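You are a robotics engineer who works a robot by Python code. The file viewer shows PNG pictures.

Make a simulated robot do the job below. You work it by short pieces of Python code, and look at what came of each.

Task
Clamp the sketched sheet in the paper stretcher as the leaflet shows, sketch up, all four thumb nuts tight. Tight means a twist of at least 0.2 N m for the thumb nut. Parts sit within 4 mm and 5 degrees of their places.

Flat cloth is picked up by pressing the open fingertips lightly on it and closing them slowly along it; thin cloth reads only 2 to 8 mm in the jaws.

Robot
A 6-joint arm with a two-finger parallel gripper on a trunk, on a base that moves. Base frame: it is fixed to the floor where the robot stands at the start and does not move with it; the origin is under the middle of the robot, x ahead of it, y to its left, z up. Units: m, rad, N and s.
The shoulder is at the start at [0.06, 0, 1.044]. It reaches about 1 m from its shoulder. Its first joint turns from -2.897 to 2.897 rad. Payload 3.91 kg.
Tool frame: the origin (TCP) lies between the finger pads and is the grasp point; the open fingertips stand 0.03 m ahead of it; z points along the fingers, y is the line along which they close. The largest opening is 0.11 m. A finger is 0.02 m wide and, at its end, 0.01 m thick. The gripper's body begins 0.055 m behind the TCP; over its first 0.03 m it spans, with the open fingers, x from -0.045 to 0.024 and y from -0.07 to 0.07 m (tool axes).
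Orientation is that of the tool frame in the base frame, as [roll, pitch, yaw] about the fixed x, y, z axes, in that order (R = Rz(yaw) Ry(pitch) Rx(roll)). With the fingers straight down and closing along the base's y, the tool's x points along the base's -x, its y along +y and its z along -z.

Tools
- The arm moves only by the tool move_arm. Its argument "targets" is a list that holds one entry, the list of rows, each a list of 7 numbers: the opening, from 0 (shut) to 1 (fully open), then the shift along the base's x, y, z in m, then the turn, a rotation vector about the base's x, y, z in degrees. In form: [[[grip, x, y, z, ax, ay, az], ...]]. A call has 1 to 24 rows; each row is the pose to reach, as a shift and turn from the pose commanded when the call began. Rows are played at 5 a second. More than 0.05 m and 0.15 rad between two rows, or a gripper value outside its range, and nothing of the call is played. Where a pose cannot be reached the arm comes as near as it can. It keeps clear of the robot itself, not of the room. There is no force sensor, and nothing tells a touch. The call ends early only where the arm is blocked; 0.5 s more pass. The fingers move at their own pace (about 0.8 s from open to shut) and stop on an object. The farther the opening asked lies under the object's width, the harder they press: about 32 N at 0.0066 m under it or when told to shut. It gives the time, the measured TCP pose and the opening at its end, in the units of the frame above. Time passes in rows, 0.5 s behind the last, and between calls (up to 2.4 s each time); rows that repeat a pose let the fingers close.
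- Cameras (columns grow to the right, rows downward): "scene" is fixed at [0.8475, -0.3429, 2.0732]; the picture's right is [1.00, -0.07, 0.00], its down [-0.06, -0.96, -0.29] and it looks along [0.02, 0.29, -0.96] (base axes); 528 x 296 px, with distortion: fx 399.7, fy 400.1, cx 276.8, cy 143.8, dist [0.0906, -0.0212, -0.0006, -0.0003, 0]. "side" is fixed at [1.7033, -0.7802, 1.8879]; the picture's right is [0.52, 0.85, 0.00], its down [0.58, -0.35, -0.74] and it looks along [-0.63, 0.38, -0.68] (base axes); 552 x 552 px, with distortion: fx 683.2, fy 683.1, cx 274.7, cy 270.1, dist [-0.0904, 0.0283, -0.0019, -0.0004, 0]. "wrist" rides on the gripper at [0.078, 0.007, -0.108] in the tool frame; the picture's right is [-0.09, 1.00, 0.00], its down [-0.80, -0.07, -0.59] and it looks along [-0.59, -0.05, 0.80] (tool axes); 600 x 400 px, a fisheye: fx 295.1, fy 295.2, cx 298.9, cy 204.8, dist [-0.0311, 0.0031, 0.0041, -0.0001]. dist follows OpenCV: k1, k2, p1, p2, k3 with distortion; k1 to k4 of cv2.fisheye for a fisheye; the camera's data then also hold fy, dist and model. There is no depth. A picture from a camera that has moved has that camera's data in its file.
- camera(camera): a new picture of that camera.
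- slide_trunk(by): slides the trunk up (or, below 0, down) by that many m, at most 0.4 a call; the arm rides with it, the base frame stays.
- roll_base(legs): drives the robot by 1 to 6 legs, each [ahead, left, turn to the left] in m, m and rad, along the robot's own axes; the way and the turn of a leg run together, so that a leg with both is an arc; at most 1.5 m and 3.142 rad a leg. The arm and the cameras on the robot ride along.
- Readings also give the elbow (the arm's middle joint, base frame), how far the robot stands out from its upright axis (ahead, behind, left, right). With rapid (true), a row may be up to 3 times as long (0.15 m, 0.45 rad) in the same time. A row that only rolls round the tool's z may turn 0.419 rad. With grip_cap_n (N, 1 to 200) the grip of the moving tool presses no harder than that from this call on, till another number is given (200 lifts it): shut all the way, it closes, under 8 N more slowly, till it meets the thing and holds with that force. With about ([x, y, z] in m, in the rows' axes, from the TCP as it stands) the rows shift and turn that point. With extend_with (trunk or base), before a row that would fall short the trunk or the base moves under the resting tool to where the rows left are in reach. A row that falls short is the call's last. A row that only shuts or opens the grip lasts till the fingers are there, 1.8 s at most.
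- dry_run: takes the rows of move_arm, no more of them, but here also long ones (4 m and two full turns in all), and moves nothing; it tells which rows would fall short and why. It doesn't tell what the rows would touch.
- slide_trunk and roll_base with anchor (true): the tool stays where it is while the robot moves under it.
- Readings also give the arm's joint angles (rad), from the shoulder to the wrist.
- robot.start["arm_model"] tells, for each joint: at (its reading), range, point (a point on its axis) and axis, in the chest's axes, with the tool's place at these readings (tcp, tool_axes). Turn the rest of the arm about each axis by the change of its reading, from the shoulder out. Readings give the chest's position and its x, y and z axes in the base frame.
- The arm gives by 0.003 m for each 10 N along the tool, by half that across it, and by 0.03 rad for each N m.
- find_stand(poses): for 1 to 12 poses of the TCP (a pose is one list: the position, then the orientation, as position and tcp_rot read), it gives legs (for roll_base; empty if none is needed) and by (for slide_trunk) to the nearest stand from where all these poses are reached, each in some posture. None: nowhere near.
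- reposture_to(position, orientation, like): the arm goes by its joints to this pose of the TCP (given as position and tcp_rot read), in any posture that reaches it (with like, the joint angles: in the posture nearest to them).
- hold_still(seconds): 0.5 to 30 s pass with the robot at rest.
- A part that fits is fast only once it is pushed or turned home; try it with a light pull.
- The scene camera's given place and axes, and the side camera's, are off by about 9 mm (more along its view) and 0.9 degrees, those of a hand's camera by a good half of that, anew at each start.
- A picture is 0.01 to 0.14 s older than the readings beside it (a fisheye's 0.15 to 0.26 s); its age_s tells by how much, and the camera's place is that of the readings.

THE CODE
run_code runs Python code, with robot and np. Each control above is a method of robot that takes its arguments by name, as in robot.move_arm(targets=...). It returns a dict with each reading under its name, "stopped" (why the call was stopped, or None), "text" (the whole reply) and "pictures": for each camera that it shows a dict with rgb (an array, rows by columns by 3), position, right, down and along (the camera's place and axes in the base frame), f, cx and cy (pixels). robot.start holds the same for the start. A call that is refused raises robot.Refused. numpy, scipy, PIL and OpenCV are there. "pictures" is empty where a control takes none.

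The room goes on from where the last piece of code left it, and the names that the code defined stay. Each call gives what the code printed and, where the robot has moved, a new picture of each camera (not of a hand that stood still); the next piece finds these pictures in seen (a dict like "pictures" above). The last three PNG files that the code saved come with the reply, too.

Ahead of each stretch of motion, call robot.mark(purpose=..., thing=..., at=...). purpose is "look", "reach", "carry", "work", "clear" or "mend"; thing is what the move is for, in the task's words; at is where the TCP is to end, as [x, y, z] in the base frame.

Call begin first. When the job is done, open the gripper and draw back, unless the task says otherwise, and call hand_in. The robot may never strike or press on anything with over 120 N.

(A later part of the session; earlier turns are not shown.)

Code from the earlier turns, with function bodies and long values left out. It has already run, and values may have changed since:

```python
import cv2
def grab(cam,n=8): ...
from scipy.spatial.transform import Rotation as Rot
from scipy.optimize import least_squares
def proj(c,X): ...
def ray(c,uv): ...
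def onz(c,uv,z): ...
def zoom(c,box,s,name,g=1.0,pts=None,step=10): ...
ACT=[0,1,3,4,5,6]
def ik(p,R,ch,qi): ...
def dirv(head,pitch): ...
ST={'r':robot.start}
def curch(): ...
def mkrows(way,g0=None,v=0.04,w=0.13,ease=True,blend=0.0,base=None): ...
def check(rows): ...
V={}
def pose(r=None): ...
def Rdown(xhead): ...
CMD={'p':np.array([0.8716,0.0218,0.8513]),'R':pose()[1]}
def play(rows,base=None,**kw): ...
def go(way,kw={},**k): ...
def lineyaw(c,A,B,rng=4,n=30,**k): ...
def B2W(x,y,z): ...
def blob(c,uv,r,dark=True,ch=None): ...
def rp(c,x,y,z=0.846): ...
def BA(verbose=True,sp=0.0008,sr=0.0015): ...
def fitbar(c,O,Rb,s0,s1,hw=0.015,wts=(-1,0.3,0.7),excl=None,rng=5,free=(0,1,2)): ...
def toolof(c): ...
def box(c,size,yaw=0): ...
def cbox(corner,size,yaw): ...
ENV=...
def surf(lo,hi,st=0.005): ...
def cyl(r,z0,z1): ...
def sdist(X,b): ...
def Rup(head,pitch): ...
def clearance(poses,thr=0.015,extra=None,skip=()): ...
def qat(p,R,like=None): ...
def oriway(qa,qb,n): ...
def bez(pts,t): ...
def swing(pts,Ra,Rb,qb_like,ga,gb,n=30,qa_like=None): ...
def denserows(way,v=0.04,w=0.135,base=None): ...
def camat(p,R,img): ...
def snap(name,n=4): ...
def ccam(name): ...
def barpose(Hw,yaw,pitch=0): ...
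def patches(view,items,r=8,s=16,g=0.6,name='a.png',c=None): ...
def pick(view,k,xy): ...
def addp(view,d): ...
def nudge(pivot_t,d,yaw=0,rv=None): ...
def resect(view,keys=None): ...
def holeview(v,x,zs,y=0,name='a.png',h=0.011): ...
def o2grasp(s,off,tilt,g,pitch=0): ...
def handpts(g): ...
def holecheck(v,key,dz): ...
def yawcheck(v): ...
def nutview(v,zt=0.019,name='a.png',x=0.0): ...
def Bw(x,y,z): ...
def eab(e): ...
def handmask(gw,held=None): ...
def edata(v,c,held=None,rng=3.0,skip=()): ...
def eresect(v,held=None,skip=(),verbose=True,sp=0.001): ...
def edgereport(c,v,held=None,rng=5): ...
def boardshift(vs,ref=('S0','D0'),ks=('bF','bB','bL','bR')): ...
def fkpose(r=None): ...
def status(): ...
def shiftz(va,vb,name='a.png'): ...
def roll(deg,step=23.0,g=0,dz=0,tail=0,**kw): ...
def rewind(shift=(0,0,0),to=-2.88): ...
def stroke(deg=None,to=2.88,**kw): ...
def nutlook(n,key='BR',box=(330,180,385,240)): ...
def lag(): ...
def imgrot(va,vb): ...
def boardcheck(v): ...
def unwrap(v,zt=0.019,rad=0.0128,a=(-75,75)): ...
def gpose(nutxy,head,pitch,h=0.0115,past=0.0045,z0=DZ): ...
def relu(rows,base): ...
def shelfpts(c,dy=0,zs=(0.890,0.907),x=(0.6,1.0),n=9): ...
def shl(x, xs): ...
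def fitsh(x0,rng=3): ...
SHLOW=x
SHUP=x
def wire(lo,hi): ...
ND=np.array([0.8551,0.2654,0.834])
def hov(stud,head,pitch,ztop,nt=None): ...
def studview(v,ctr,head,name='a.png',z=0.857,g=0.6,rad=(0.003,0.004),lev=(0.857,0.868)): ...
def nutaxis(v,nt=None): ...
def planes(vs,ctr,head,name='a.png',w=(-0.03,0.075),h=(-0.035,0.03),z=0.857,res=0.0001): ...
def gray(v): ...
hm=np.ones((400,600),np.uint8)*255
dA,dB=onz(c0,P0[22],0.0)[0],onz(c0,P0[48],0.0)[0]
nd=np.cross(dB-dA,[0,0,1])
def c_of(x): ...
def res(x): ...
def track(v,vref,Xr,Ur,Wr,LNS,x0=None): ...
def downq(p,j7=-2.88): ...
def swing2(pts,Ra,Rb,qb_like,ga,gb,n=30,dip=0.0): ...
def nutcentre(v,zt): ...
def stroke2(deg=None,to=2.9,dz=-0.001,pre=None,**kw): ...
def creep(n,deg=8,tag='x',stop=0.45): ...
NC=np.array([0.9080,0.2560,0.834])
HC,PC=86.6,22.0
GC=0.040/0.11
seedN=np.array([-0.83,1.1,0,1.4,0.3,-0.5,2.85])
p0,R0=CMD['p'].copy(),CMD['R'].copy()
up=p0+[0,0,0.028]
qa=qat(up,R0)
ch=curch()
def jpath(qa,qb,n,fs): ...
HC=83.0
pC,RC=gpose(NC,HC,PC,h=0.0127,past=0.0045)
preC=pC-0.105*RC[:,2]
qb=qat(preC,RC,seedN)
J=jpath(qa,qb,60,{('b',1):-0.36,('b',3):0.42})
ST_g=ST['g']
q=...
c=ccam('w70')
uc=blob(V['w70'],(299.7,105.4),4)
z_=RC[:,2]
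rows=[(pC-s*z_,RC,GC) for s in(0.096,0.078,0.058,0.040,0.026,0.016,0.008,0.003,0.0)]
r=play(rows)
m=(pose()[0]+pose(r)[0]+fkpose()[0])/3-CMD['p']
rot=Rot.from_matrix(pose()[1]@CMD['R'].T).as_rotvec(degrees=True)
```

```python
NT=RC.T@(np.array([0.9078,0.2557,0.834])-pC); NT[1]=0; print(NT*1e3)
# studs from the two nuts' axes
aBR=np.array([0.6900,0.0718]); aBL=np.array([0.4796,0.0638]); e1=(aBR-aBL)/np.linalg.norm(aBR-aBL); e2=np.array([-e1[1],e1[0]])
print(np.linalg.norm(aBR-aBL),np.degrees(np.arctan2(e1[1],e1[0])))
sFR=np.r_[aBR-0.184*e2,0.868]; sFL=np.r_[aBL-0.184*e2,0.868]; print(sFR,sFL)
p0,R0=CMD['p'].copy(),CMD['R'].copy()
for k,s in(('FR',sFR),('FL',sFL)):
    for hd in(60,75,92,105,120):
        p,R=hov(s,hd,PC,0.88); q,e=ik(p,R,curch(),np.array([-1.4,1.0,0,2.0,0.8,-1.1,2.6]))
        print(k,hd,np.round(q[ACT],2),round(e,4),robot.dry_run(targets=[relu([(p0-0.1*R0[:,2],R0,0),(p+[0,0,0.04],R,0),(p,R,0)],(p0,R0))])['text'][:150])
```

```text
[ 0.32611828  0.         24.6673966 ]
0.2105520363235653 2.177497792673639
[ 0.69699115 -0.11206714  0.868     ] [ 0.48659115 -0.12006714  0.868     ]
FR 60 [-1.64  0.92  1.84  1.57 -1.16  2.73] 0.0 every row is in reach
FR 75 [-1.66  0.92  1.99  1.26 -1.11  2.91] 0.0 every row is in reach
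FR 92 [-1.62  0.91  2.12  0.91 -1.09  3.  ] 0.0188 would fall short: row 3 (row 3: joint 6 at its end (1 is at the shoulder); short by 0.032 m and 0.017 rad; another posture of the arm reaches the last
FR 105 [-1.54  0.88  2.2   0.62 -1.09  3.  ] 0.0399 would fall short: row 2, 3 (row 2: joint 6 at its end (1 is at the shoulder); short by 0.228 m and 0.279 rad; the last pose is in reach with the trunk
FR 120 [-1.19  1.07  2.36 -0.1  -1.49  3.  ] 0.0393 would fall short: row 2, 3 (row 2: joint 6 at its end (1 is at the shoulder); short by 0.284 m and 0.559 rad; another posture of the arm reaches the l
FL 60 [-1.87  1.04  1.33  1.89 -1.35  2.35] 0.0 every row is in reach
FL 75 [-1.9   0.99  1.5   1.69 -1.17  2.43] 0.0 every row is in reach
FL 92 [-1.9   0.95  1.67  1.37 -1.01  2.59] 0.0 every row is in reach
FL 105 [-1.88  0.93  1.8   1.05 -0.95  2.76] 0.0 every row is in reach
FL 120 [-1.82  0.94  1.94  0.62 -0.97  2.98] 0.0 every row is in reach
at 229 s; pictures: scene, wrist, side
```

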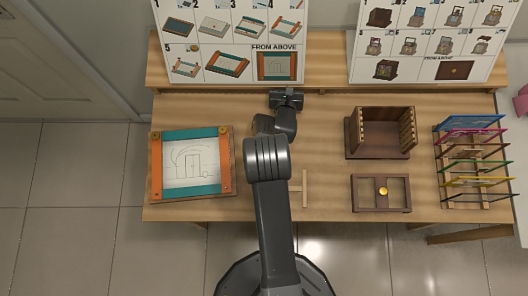

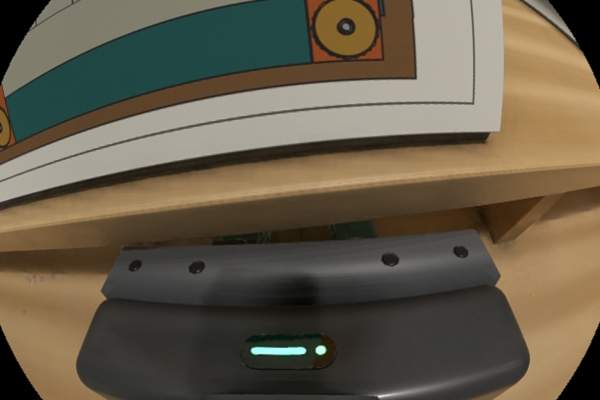

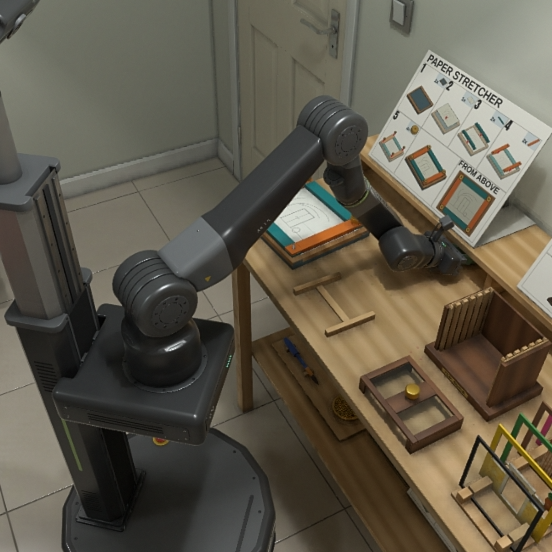

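```python
pH,RH=hov(sFL,92,PC,0.914)
z_=RC[:,2]; out=p0-0.098*z_
first=[(p0-s*z_,RC,0) for s in(0.004,0.014,0.032)]
way=[(out,Rup(81.5,PC),0,0.028),(out+[-0.05,-0.05,0.055],Rup(78,PC),0),(pH+[0.09,0.045,0.022],Rup(86,PC),0),(pH+[0.012,0.004,0.006],RH,0,0.035),(pH,RH,0,0.012)]
rows=first+mkrows(way,base=first[-1][:2],v=0.047,blend=0.8,ease=False)
e=check(rows); cl=clearance(rows[3:],0.03,extra=NT+np.array([[0.013*np.cos(a),0.013*np.sin(a),z] for a in np.arange(0,6.28,0.5) for z in(0,-0.015)])@RC,skip=('nutD',)); print(cl)
d=robot.dry_run(targets=[relu(rows,(p0,R0))])['text']; print(d)
if e<1e-3 and 'every row' in d:
    robot.mark(purpose='carry',thing='thumb nut',at=[float(x) for x in pH-[0,0,0.036]])
    play(rows); robot.hold_still(seconds=1.0); snap('w72',8); V['D72']=grab('side',4)
    un=blob(V['w72'],(298.5,168.3),8); print(un,proj(ccam('w72'),nutaxis('w72')))
    studview('w72',sFL,92)
    zoom(V['w72'],(230,130,370,250),8,'b.png',0.6,pts=proj(ccam('w72'),[np.r_[sFL[:2],z] for z in(0.857,0.868)]),step=20)
```

```text
rows 18 end q [-1.89  0.86  1.69  1.41 -1.    2.5 ] err 0.0000 step 0.15 minJ6 0.54
{('fing', 'desk'): 25.9, ('fing', 'shelf'): 17.6, ('bump', 'desk'): 25.3, ('part', 'desk'): 22.5, ('part', 'shelf'): 23.5}
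every row is in reach
{'stopped': None, 'time': 233.3, 'position': [0.488, -0.1442, 0.9222], 'tcp_rot': [-3.14, -1.184, 1.603], 'grip_width': 0.0254, 'joint angles': [-1.887, 0.859, 0.0, 1.686, 1.408, -0.991, 2.503], 'robot x, y, heading': [0.8172, -0.5561, 0.817]}
miss cam [-0.9   0.11  1.12 -0.16 -0.08  0.  ] reading [ 0.6 -1.2 -0.7]
[298.61214973 166.1986073 ] [[298.96174877 167.0635437 ]]
at 234 s; pictures: scene, wrist, side, a.png, b.png
```

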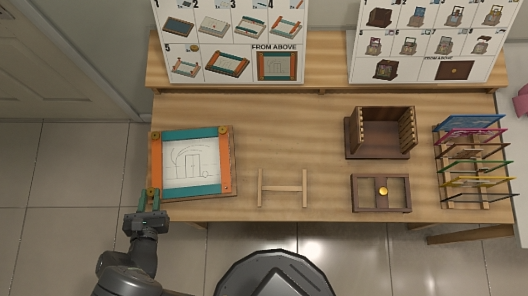

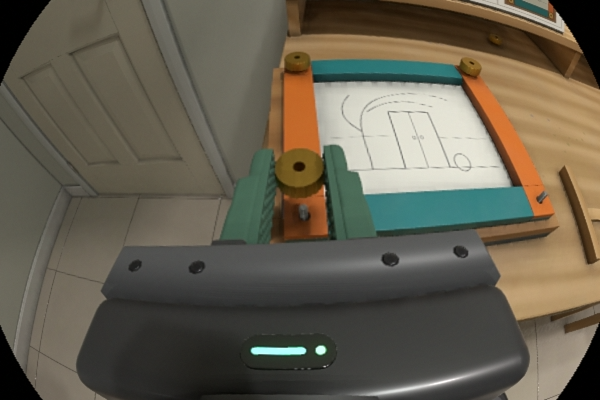

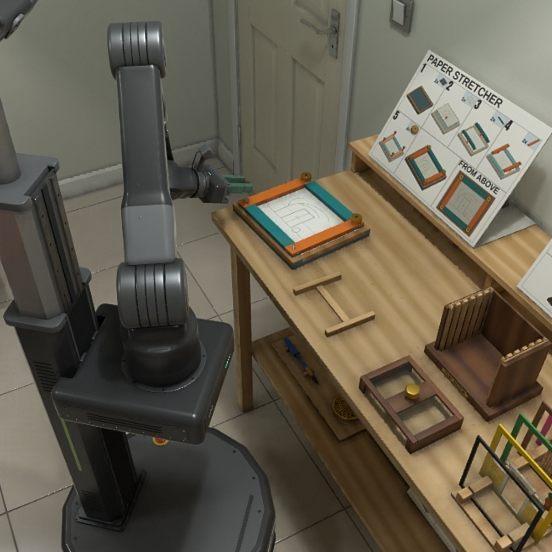

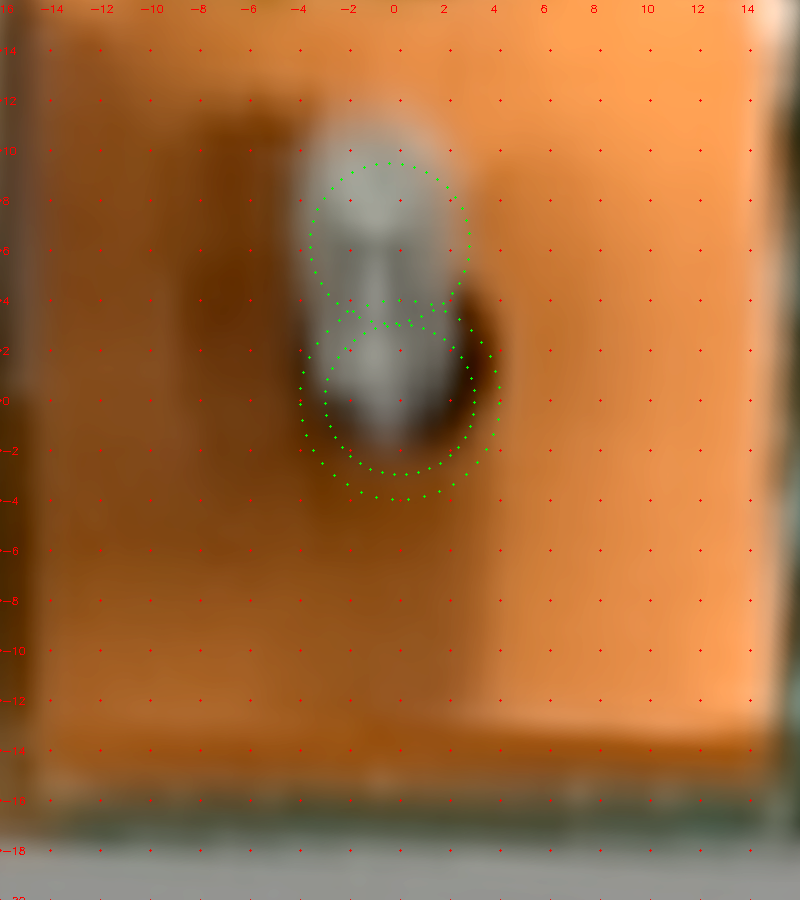

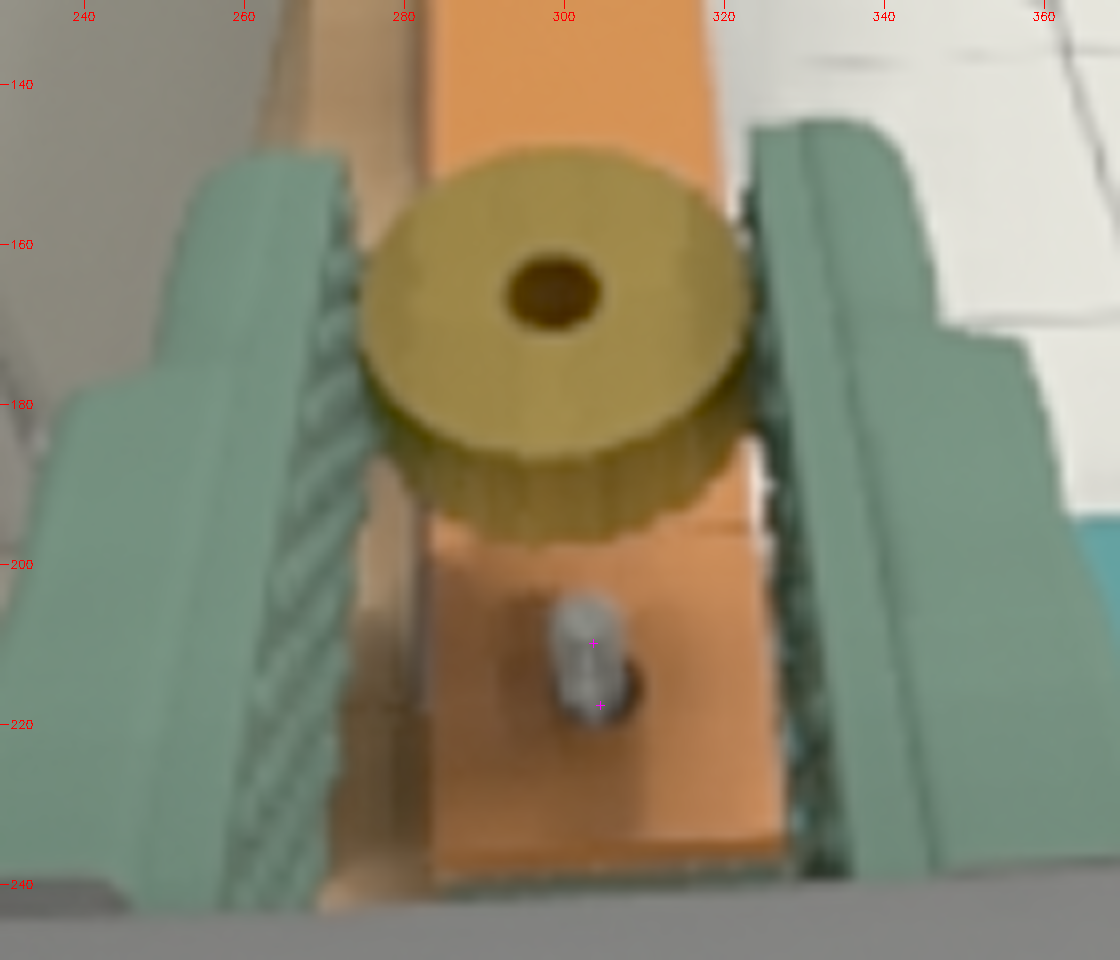

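```python
def ntupdate(v,nt):
    c=ccam(v); z=(V[v]['cp']+V[v]['tR']@nt)[2]; un=blob(V[v],proj(c,V[v]['cp']+V[v]['tR']@nt)[0],8)
    return V[v]['tR'].T@(onz(c,un,z)[0]-V[v]['cp'])
NT=ntupdate('w72',NT); print(NT*1e3)
sFLm=sFL+(-0.0005)*dirv(2,0)+0.0021*dirv(92,0)
Ob=np.r_[sFLm[:2],0]; EB=(dirv(2.1,0),dirv(92.1,0))
def mkref(v,Ob):
    """features of view v with 3D places; Ob = the front-left stud"""
    c=ccam(v); G=np.stack(np.meshgrid(np.arange(600.),np.arange(400.)),-1).reshape(-1,2)
    Y=onz(c,G,0.8455)-Ob; a,b_=Y@EB[0],Y@EB[1]; dn=ray(c,G)[:,2]<-0.1
    m=((a>0.024)&(a<0.186)&(b_>0.03)&(b_<0.16)&dn).reshape(400,600)&(hm>0)
    F=[(X_,0.8455) for X_ in onz(c,cv2.goodFeaturesToTrack(gray(v),25,0.02,6,mask=m.astype(np.uint8)*255,blockSize=5)[:,0].astype(float),0.8455)]
    Y=onz(c,G,0.819); m=((Y[:,0]<0.40)&dn).reshape(400,600)&(hm>0); m[:,290:]=False
    P=cv2.goodFeaturesToTrack(gray(v),25,0.05,10,mask=m.astype(np.uint8)*255,blockSize=5)
    for u_ in([] if P is None else P[:,0].astype(float)):
        d=ray(c,u_)[0]; t=min(x for x in(((dA-c['position'])@nd)/(d@nd),-c['position'][2]/d[2],(dA[0]-0.08-c['position'][0])/d[0],9) if x>0); X_=c['position']+d*t; F.append((X_,None))
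    return v,F
def track2(v,ref,x0=None):
    v0,F=ref; c0=ccam(v0); G=np.stack(np.meshgrid(np.arange(600.),np.arange(400.)),-1).reshape(-1,2)
    co=lambda x: camat(V[v]['cp']+x[:3]*1e-3,Rot.from_rotvec(x[3:],degrees=True).as_matrix()@V[v]['tR'],V[v])
    x=np.zeros(6) if x0 is None else x0; Xa=np.array([f[0] for f in F]); near=np.array([f[1] is not None for f in F])
    for it in range(2):
        c=co(x); M=np.nan_to_num(proj(c0,onz(c,G,0.8455))).reshape(400,600,2).astype(np.float32); wimg=cv2.remap(gray(v0),M[...,0],M[...,1],cv2.INTER_CUBIC)
        U1=np.zeros((len(F),2)); up_=proj(c,Xa).astype(np.float32)
        U1[near]=cv2.calcOpticalFlowPyrLK(wimg,gray(v),up_[near].reshape(-1,1,2),None,winSize=(13,13),maxLevel=1)[0][:,0]
        if (~near).any(): U1[~near]=cv2.calcOpticalFlowPyrLK(gray(v0),gray(v),proj(c0,Xa[~near]).astype(np.float32).reshape(-1,1,2),up_[~near].reshape(-1,1,2).copy(),winSize=(15,15),maxLevel=1,flags=cv2.OPTFLOW_USE_INITIAL_FLOW)[0][:,0]
        ok=hm[np.clip(up_[:,1].astype(int),0,399),np.clip(up_[:,0].astype(int),0,599)]>0
        res=lambda x: np.r_[(proj(co(x),Xa[ok])-U1[ok]).ravel(),x[3:]*2.0]
        x=least_squares(res,x,loss='cauchy',f_scale=0.3).x
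    r_=np.linalg.norm(proj(co(x),Xa)-U1,axis=1)
    print(v,'corr',np.round(x,2),'res near %.2f far %.2f'%(np.median(r_[ok&near]),np.median(r_[ok&~near]) if (ok&~near).any() else -1),(ok&near).sum(),(ok&~near).sum())
    V[v]['cfit']=co(x)
    return V[v]['cp']+x[:3]*1e-3+Rot.from_rotvec(x[3:],degrees=True).as_matrix()@V[v]['tR']@NT
REF=mkref('w72',Ob); print(len(REF[1])); n0=track2('w72',REF); print('off',np.round((n0-sFLm)*1e3,2))
zoom(V['w72'],(0,0,600,400),2,'a.png',0.7,pts=proj(ccam('w72'),[f[0] for f in REF[1]]),step=50)
p0,R1=CMD['p'].copy(),CMD['R'].copy(); d=np.r_[sFLm[:2],0.8855]-n0
play([(p0+d*[0.5,0.5,0.2],R1,0),(p0+d*[1,1,0.55],R1,0),(p0+d*[1,1,0.85],R1,0),(p0+d,R1,0)]); robot.hold_still(seconds=0.6); snap('w73',8)
n1=track2('w73',REF); print('off',np.round((n1-sFLm)*1e3,2),'top',round(n1[2],4))
```

```text
[ 0.55123428 -0.17072088 25.21961005]
50
w72 corr [0. 0. 0. 0. 0. 0.] res near 0.00 far 0.00 25 25
off [ 0.39 -1.52 45.94]
{'stopped': None, 'time': 235.4, 'position': [0.4856, -0.1429, 0.8935], 'tcp_rot': [-3.14, -1.185, 1.604], 'grip_width': 0.0254, 'joint angles': [-1.892, 0.934, 0.0, 1.672, 1.374, -1.005, 2.573], 'robot x, y, heading': [0.8172, -0.5561, 0.817]}
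miss cam [-0.89 -0.48  0.07 -0.09  0.04  0.12] reading [-1.4 -1.4 -1. ]
w73 corr [ 0.09 -0.51 -0.27  0.03  0.03  0.04] res near 0.22 far 0.24 25 25
off [ 0.09 -0.5  17.24] top 0.8852
at 236 s; pictures: scene, wrist, side, a.png
```

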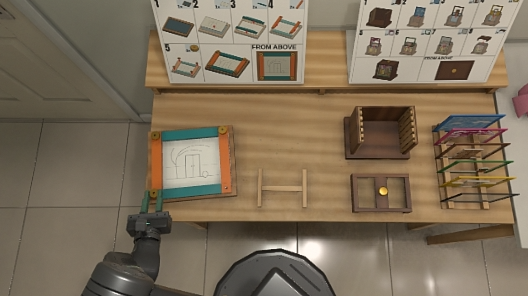

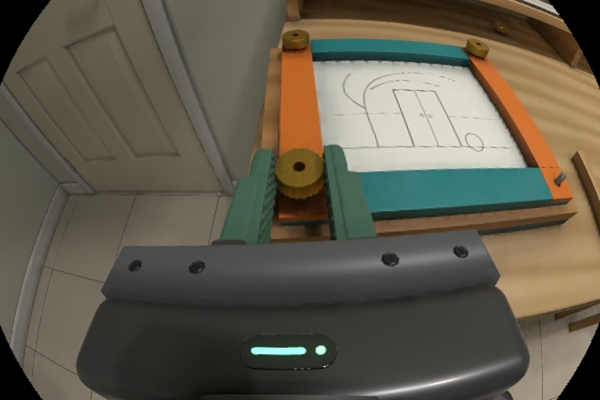

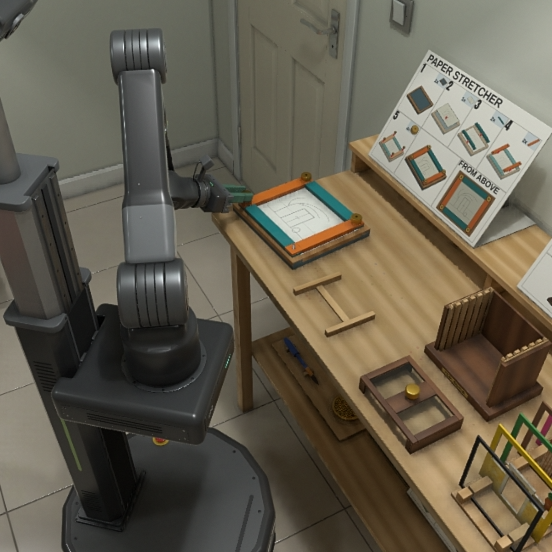

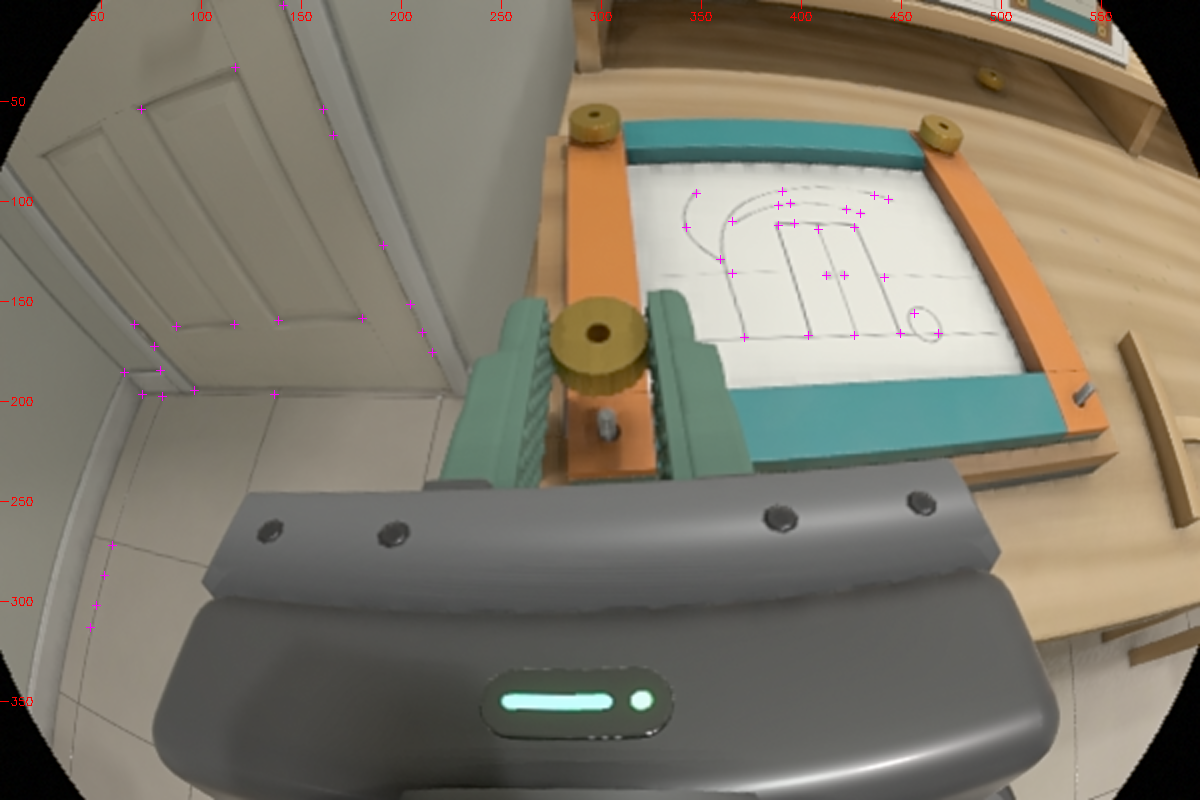

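```python
p0=CMD['p'].copy(); d=np.array([-0.0001,0.0006,0])
play([(p0+d+[0,0,z],R1,0) for z in(-0.0005,-0.002,-0.0035,-0.0048)]); snap('w74',6)
n2=track2('w74',REF); print('off',np.round((n2-sFLm)*1e3,2),'top',round(n2[2],4)); status()
planes(['w72','w73','w74'],sFLm,92,h=(-0.022,0.02),w=(-0.025,0.07))
```

```text
{'stopped': None, 'time': 237.0, 'position': [0.4885, -0.1434, 0.8886], 'tcp_rot': [-3.14, -1.185, 1.604], 'grip_width': 0.0254, 'joint angles': [-1.89, 0.946, 0.0, 1.672, 1.365, -1.007, 2.587], 'robot x, y, heading': [0.8172, -0.5561, 0.817]}
miss cam [ 0.84 -0.12  0.6  -0.07  0.1  -0.01] reading [ 1.6 -2.5 -1.1]
w74 corr [-0.07 -0.01  1.17 -0.04 -0.11  0.02] res near 0.16 far 0.29 25 25
off [-0.18  0.6  13.89] top 0.8819
cmd z 0.8897 fk-cmd [ 0.5 -1.4 -1.4] fk rot [-0.19 -0.07 -0.05]
at 237 s; pictures: scene, wrist, side, a.png
```

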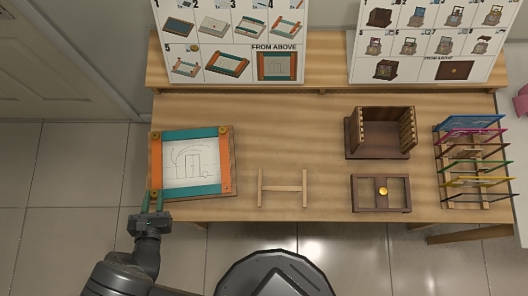

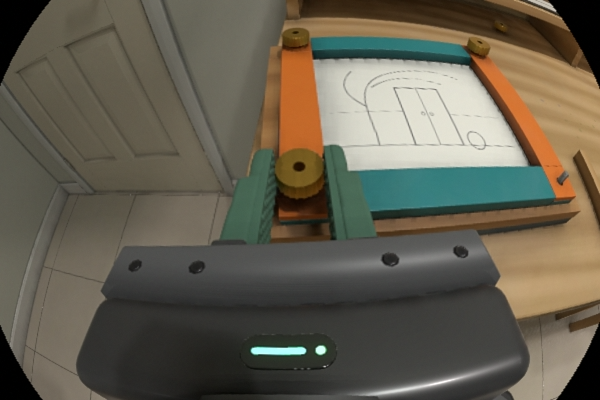

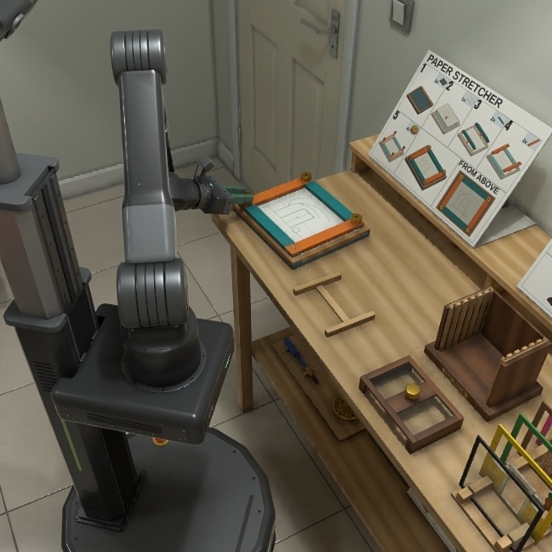

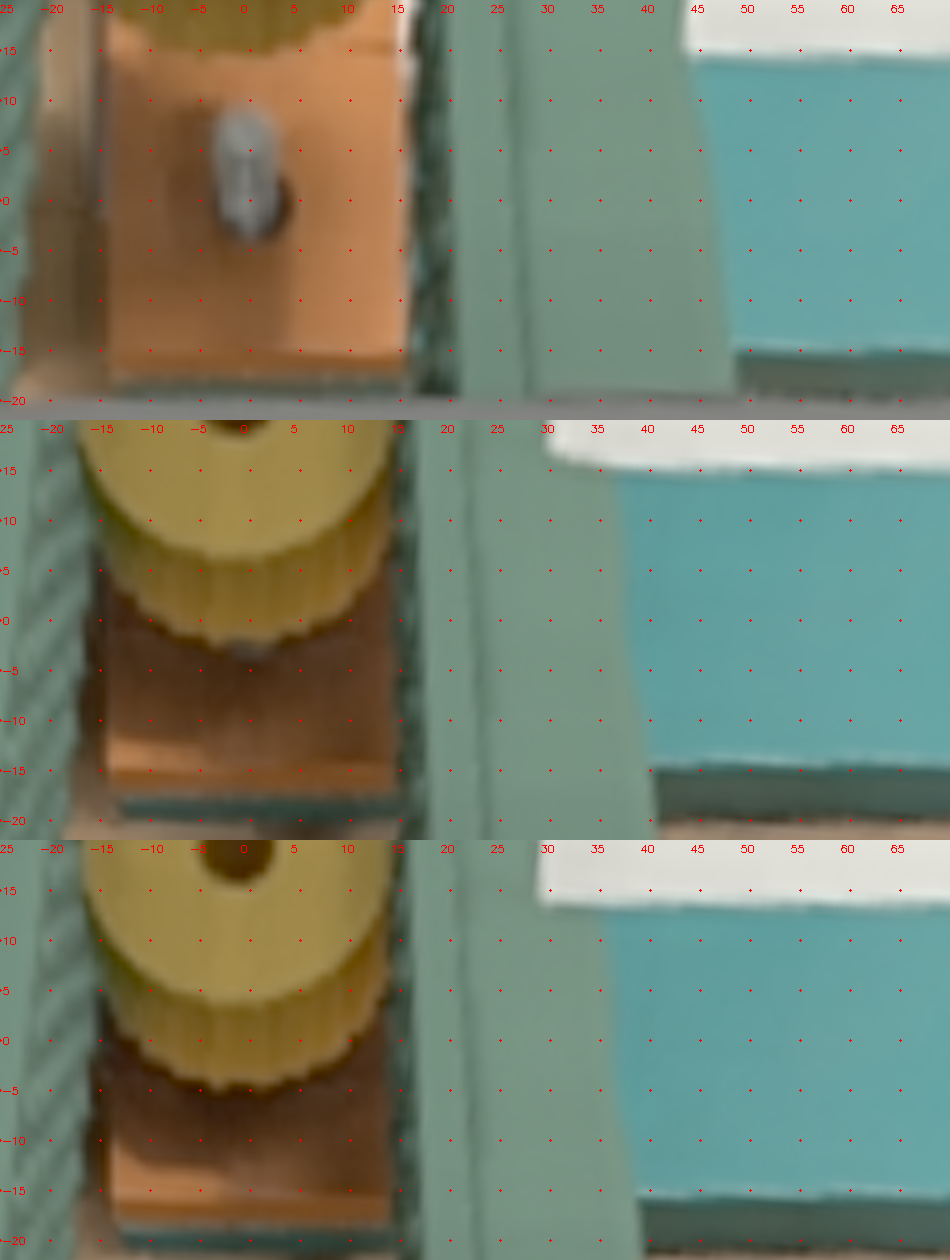

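```python
p0=CMD['p'].copy(); d=np.array([0.0,-0.0002,0])
play([(p0+d+[0,0,z],R1,0) for z in(-0.0015,-0.003,-0.004,-0.004)]); snap('w75',6)
n3=track2('w75',REF); print('off',np.round((n3-sFLm)*1e3,2),'top',round(n3[2],4),blob(V['w75'],(298.5,166.3),8)); status()
```

```text
{'stopped': None, 'time': 237.9, 'position': [0.4862, -0.1427, 0.8855], 'tcp_rot': [3.142, -1.185, 1.606], 'grip_width': 0.0254, 'joint angles': [-1.892, 0.955, 0.0, 1.667, 1.363, -1.009, 2.594], 'robot x, y, heading': [0.8172, -0.5561, 0.817]}
miss cam [-0.97 -0.01  0.55 -0.01 -0.    0.  ] reading [-0.7 -1.6 -0.2]
w75 corr [ 0.06 -0.19  1.43 -0.09 -0.06  0.01] res near 0.14 far 0.67 25 25
off [-0.05  0.22 10.15] top 0.8782 [298.61928661 166.19762106]
cmd z 0.8857 fk-cmd [-1.  -1.2 -0.4] fk rot [-0.15  0.05 -0.05]
at 238 s; pictures: scene, wrist, side
```

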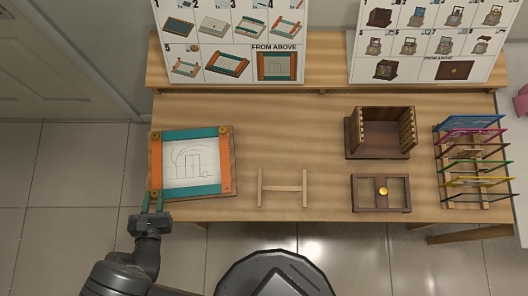

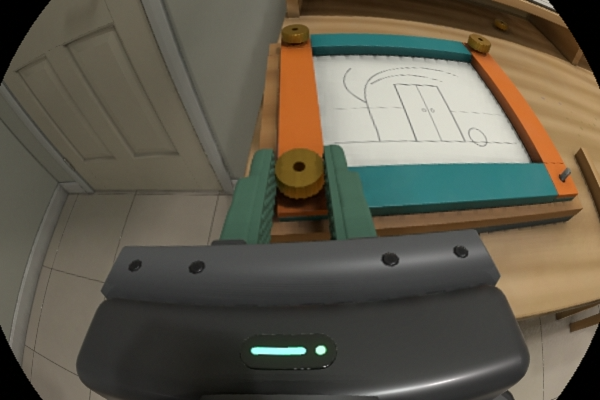

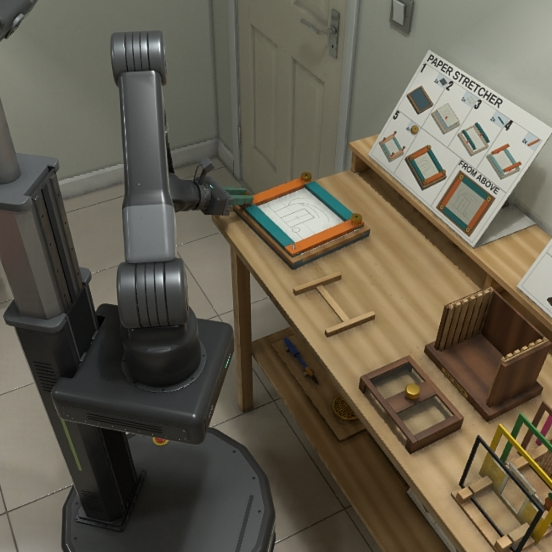

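```python
aFL=CMD['p']+CMD['R']@NT; print('FL axis',aFL)
ENV['nutFL']=box([aFL[0],aFL[1],0.8675],[0.027,0.027,0.021]); ENV.pop('nutD')
HD,PD=85.8,21.8
pDn,RDn=gpose(ND,HD,PD,h=0.0124,past=0.0045); preD=pDn-0.125*RDn[:,2]
print(clearance([(pDn,RDn,GC)],0.02))
p0,R0=CMD['p'].copy(),CMD['R'].copy(); up=p0+[0,-0.004,0.026]
ST_g=ST['g']; ST['g']=GC
rows=mkrows([(up+[0.05,0.02,0.02],Rup(89,PD),GC),(preD+[-0.07,-0.07,0.03],Rup(83,PD),GC),(preD,RDn,GC,0.035)],base=(up,R0),v=0.047,blend=1.0); ST['g']=ST_g
e=check([(up,R0,GC)]+rows); cl=clearance(rows,0.03); print(cl)
d=robot.dry_run(targets=[relu([(up,R0,GC)]+rows,(p0,R0))])['text']; print(d)
if e<1e-3 and 'every row' in d and min(cl.values(),default=99)>12:
    robot.mark(purpose='clear',thing='thumb nut',at=[float(x) for x in up])
    play([(p0,R0,GC),(p0+[0,-0.001,0.009],R0,GC),(up,R0,GC)])
    robot.mark(purpose='reach',thing='thumb nut',at=[float(x) for x in pDn])
    play(rows); robot.hold_still(seconds=0.8)
    snap('w76',8); V['D76']=grab('side',4); c=ccam('w76')
    zoom(V['w76'],(150,10,450,250),4,'a.png',0.55,pts=np.vstack([proj(c,[ND])]+[proj(c,np.linspace(*shl(s,(0.75,0.95)),9)) for s in(SHLOW,SHUP)]),step=20)
    zoom(V['D76'],(220,160,380,280),7,'b.png',0.7)
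```

```text
FL axis [ 0.48590912 -0.11756184  0.8767641 ]
{('fing', 'desk'): 3.1, ('fing', 'shelf'): 19.7, ('body', 'shelf'): 3.5, ('bump', 'desk'): 2.2}
rows 13 end q [-0.93  1.    1.64  0.37 -0.71  2.96] err 0.0000 step 0.11 minJ6 0.71
{('fing', 'nutFL'): 21.1}
every row is in reach
{'stopped': None, 'time': 239.4, 'position': [0.4877, -0.1459, 0.9118], 'tcp_rot': [3.137, -1.184, 1.609], 'grip_width': 0.0402, 'joint angles': [-1.895, 0.887, 0.0, 1.684, 1.4, -1.0, 2.529], 'robot x, y, heading': [0.8172, -0.5561, 0.817]}
miss cam [-0.12 -0.28  0.27 -0.14 -0.18  0.16] reading [ 0.8 -0.8  0.1]
{'stopped': None, 'time': 243.0, 'position': [0.8441, 0.1274, 0.8902], 'tcp_rot': [-3.137, -1.189, 1.489], 'grip_width': 0.0402, 'joint angles': [-0.941, 1.004, 0.0, 1.635, 0.379, -0.714, 2.951], 'robot x, y, heading': [0.8172, -0.5561, 0.817]}
miss cam [-0.74  0.76  0.16  0.    0.11 -0.02] reading [-0.8  1.   1.2]
at 244 s; pictures: scene, wrist, side, a.png, b.png
```

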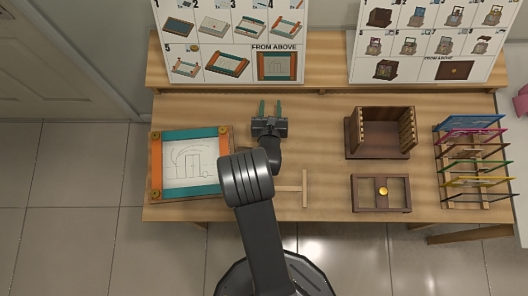

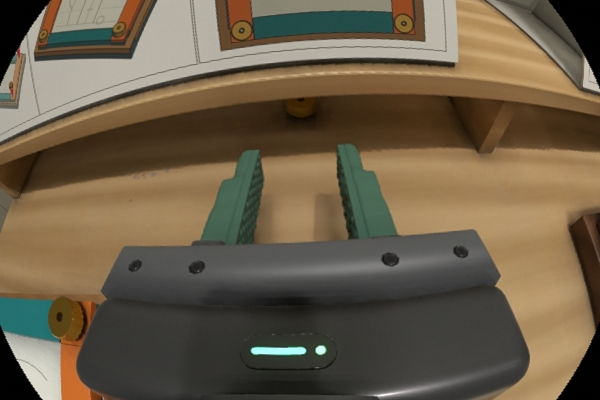

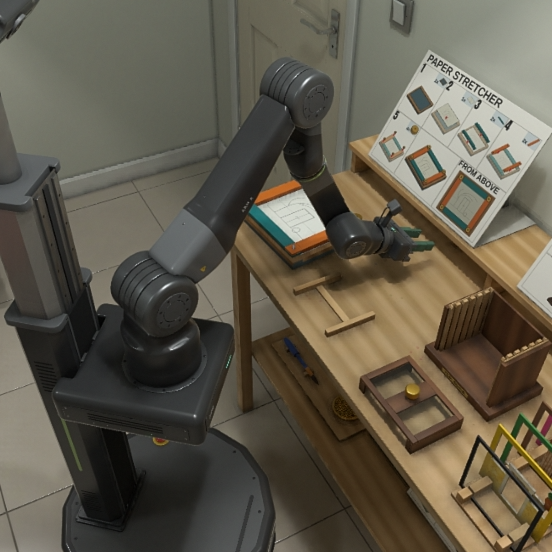

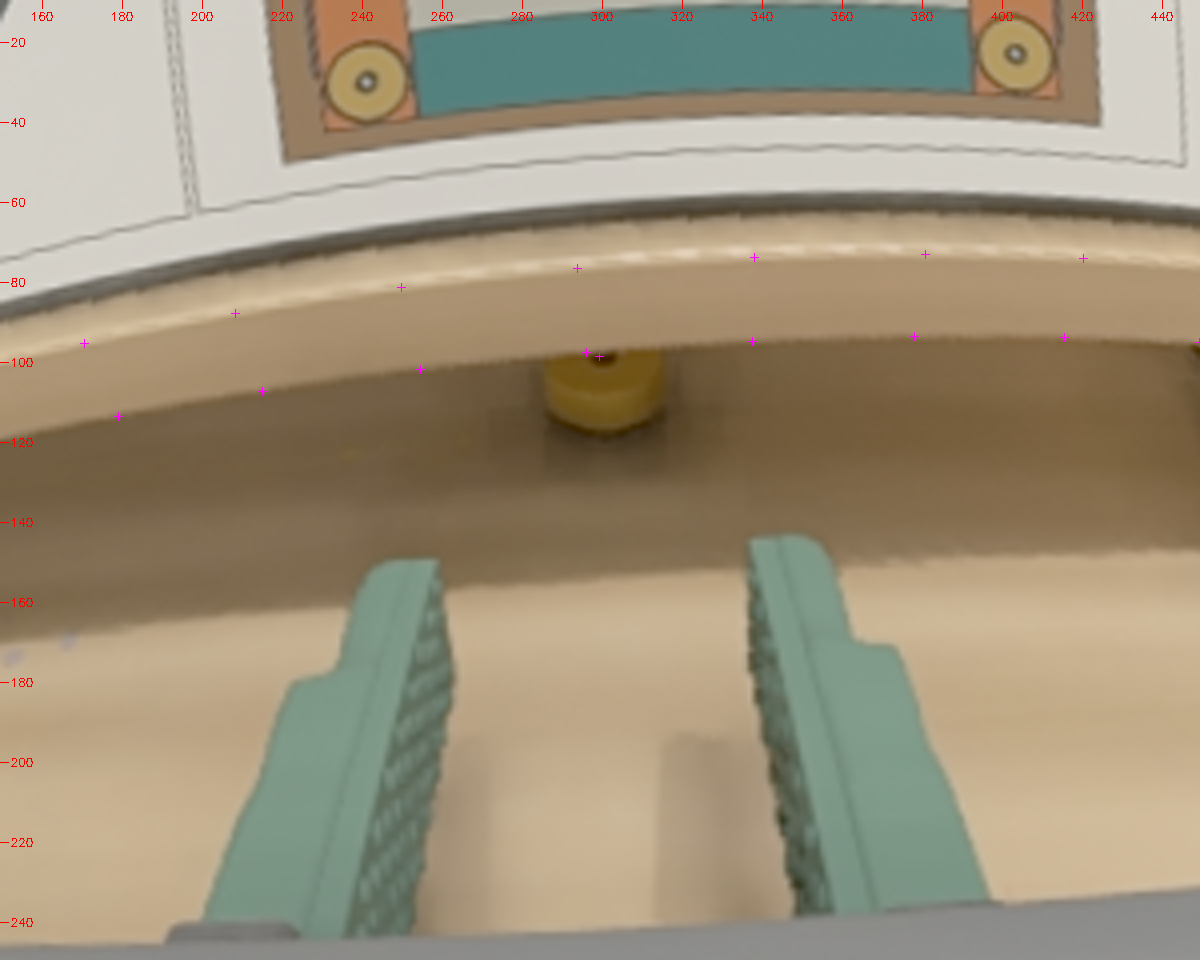

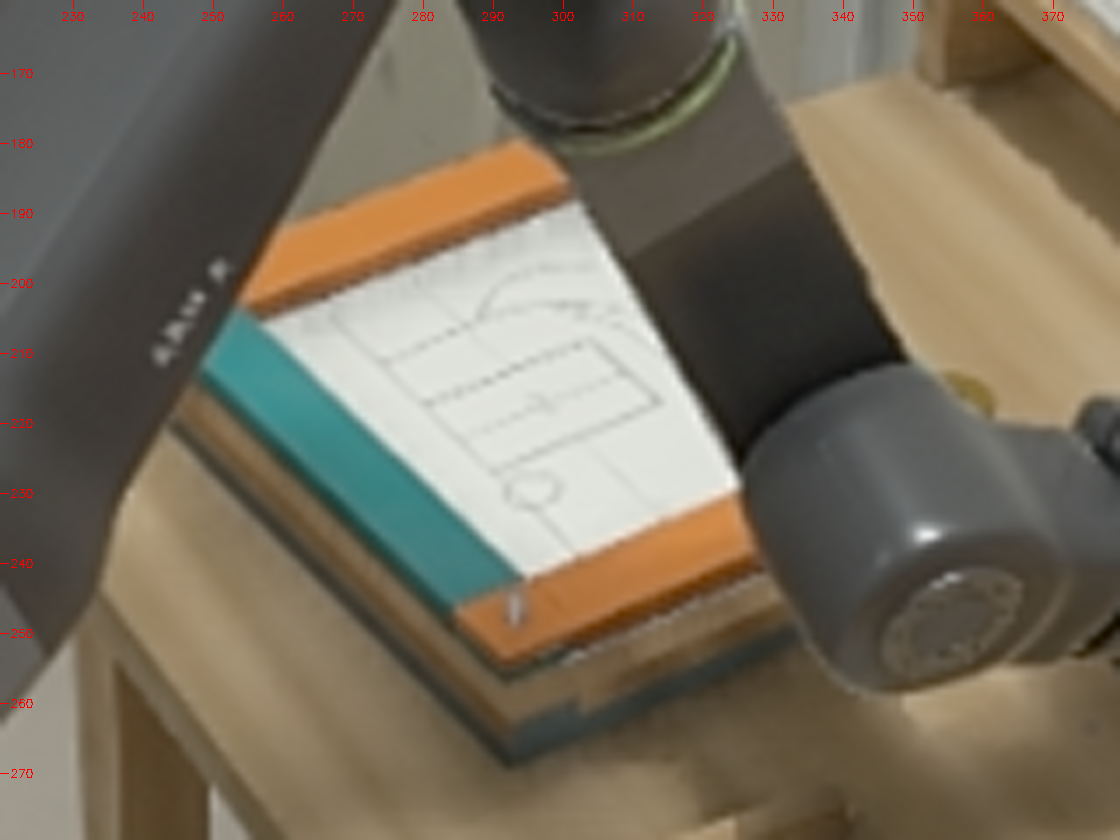

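```python
ND2=ND+[0.0008,0,0]; pDn,RDn=gpose(ND2,HD,PD,h=0.0124,past=0.0045); z_=RDn[:,2]
rows=[(pDn-s*z_,RDn,GC) for s in(0.115,0.095,0.072,0.050,0.033,0.020,0.011,0.005,0.0015,0.0)]
check(rows); r=play(rows); status()
snap('w77',4); V['D77']=grab('side',4)
m=(pose()[0]+pose(r)[0]+fkpose()[0])/3-CMD['p']; rot=Rot.from_matrix(pose()[1]@CMD['R'].T).as_rotvec(degrees=True); print(np.round(m*1e3,1),np.round(rot,2))
if np.linalg.norm(m)<0.0025 and np.linalg.norm(rot)<0.45:
    play([(pDn,RDn,0)])
zoom(V['D77'],(350,170,490,280),8,'b.png',0.7)
```

```text
rows 10 end q [-0.88  1.21  1.23  0.39 -0.51  2.88] err 0.0000 step 0.07 minJ6 0.51
{'stopped': None, 'time': 246.1, 'position': [0.8542, 0.2419, 0.843], 'tcp_rot': [-3.135, -1.191, 1.489], 'grip_width': 0.0402, 'joint angles': [-0.885, 1.208, 0.0, 1.232, 0.396, -0.517, 2.873], 'robot x, y, heading': [0.8172, -0.5561, 0.817]}
miss cam [ 0.4  -0.55  0.17  0.07  0.07 -0.08] reading [ 0.  -0.2  0.5]
cmd z 0.8425 fk-cmd [-2.7 -0.7 -0.8] fk rot [-0.05  0.05 -0.02]
[-0.8 -0.5 -0.1] [ 0.07  0.07 -0.08]
{'stopped': None, 'time': 246.9, 'position': [0.8541, 0.242, 0.8427], 'tcp_rot': [-3.135, -1.189, 1.491], 'grip_width': 0.0246, 'joint angles': [-0.885, 1.208, 0.0, 1.23, 0.398, -0.515, 2.871], 'robot x, y, heading': [0.8172, -0.5561, 0.817]}
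miss cam [ 0.41 -0.33 -0.15 -0.02  0.07 -0.08] reading [-0.1 -0.1  0.2]
at 247 s; pictures: scene, wrist, side, b.png
```

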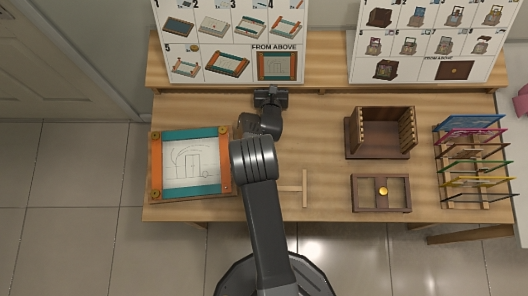

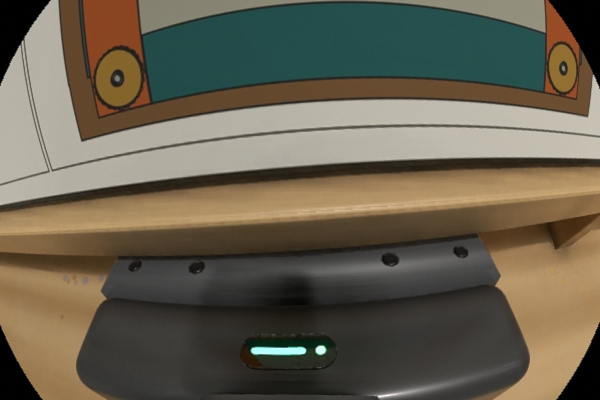

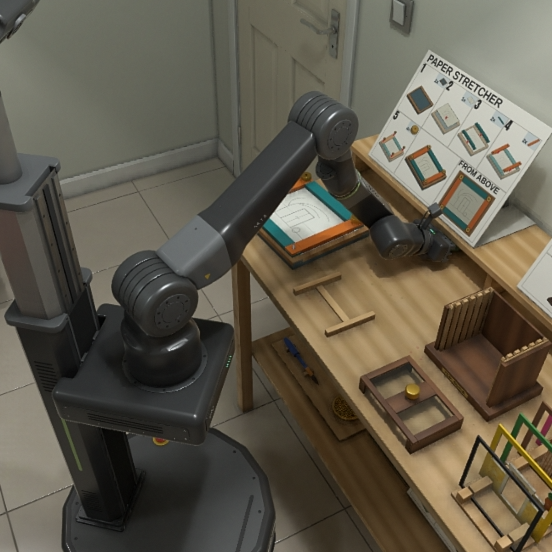

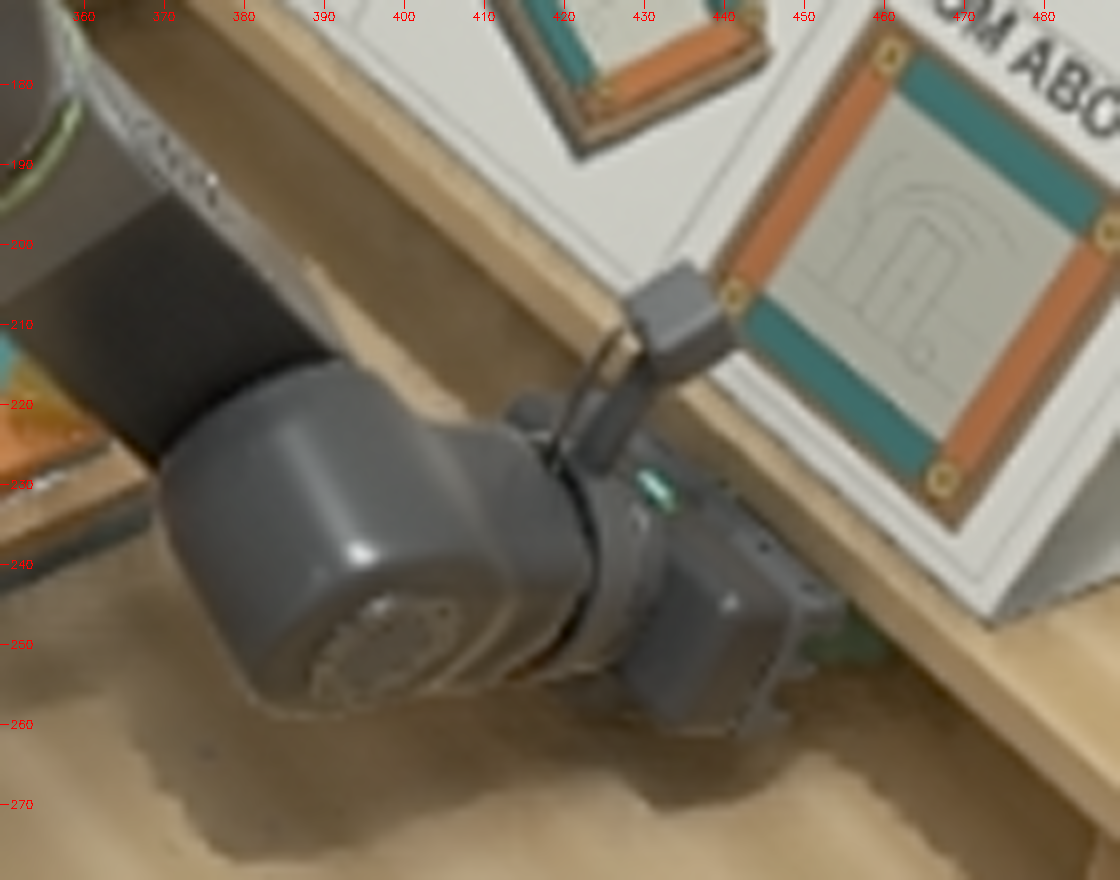

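```python
NT=RDn.T@(ND2-pDn); NT[1]=0; print(NT*1e3)
sFR=np.array([0.6963,-0.1100,0.868]); HF=70
p0,R0=CMD['p'].copy(),CMD['R'].copy()
pH,RH=hov(sFR,HF,PD,0.914); out=p0-0.105*z_
first=[(p0-s*z_,RDn,0) for s in(0.004,0.014,0.032)]
way=[(out,Rup(84,PD),0,0.028),(out+[-0.035,-0.06,0.055],Rup(78,PD),0),(pH+[0.04,0.06,0.02],Rup(HF+1,PD),0),(pH+[0.006,0.010,0.006],RH,0,0.035),(pH,RH,0,0.012)]
rows=first+mkrows(way,base=first[-1][:2],v=0.047,blend=0.8,ease=False)
e=check(rows); cl=clearance(rows[3:],0.03,extra=NT+np.array([[0.013*np.cos(a),0.013*np.sin(a),z] for a in np.arange(0,6.28,0.5) for z in(0,-0.015)])@RDn); print(cl)
d=robot.dry_run(targets=[relu(rows,(p0,R0))])['text']; print(d)
if e<1e-3 and 'every row' in d and min(cl.values())>12:
    robot.mark(purpose='carry',thing='thumb nut',at=[float(x) for x in pH-[0,0,0.036]])
    play(rows); robot.hold_still(seconds=1.0); snap('w78',8); V['D78']=grab('side',4)
    NT=ntupdate('w78',NT); print(NT*1e3)
    studview('w78',sFR,HF)
    zoom(V['w78'],(230,130,370,250),8,'b.png',0.6,pts=proj(ccam('w78'),[np.r_[sFR[:2],z] for z in(0.857,0.868)]),step=20)
```

```text
[ 0.74290789  0.         24.85625741]
rows 15 end q [-1.64  0.81  1.95  1.41 -1.1   2.74] err 0.0000 step 0.15 minJ6 0.52
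{('fing', 'desk'): 24.7, ('fing', 'shelf'): 17.4, ('bump', 'desk'): 23.7, ('part', 'desk'): 21.5, ('part', 'shelf'): 21.9}
every row is in reach
{'stopped': None, 'time': 251.0, 'position': [0.6861, -0.1333, 0.922], 'tcp_rot': [3.139, -1.188, 1.227], 'grip_width': 0.0245, 'joint angles': [-1.644, 0.813, 0.0, 1.946, 1.41, -1.094, 2.735], 'robot x, y, heading': [0.8172, -0.5561, 0.817]}
miss cam [-1.32  0.38  0.32 -0.06 -0.04  0.25] reading [-2.2 -1.4 -0.5]
[ 0.92530474 -0.17148065 25.31108943]
at 252 s; pictures: scene, wrist, side, a.png, b.png
```

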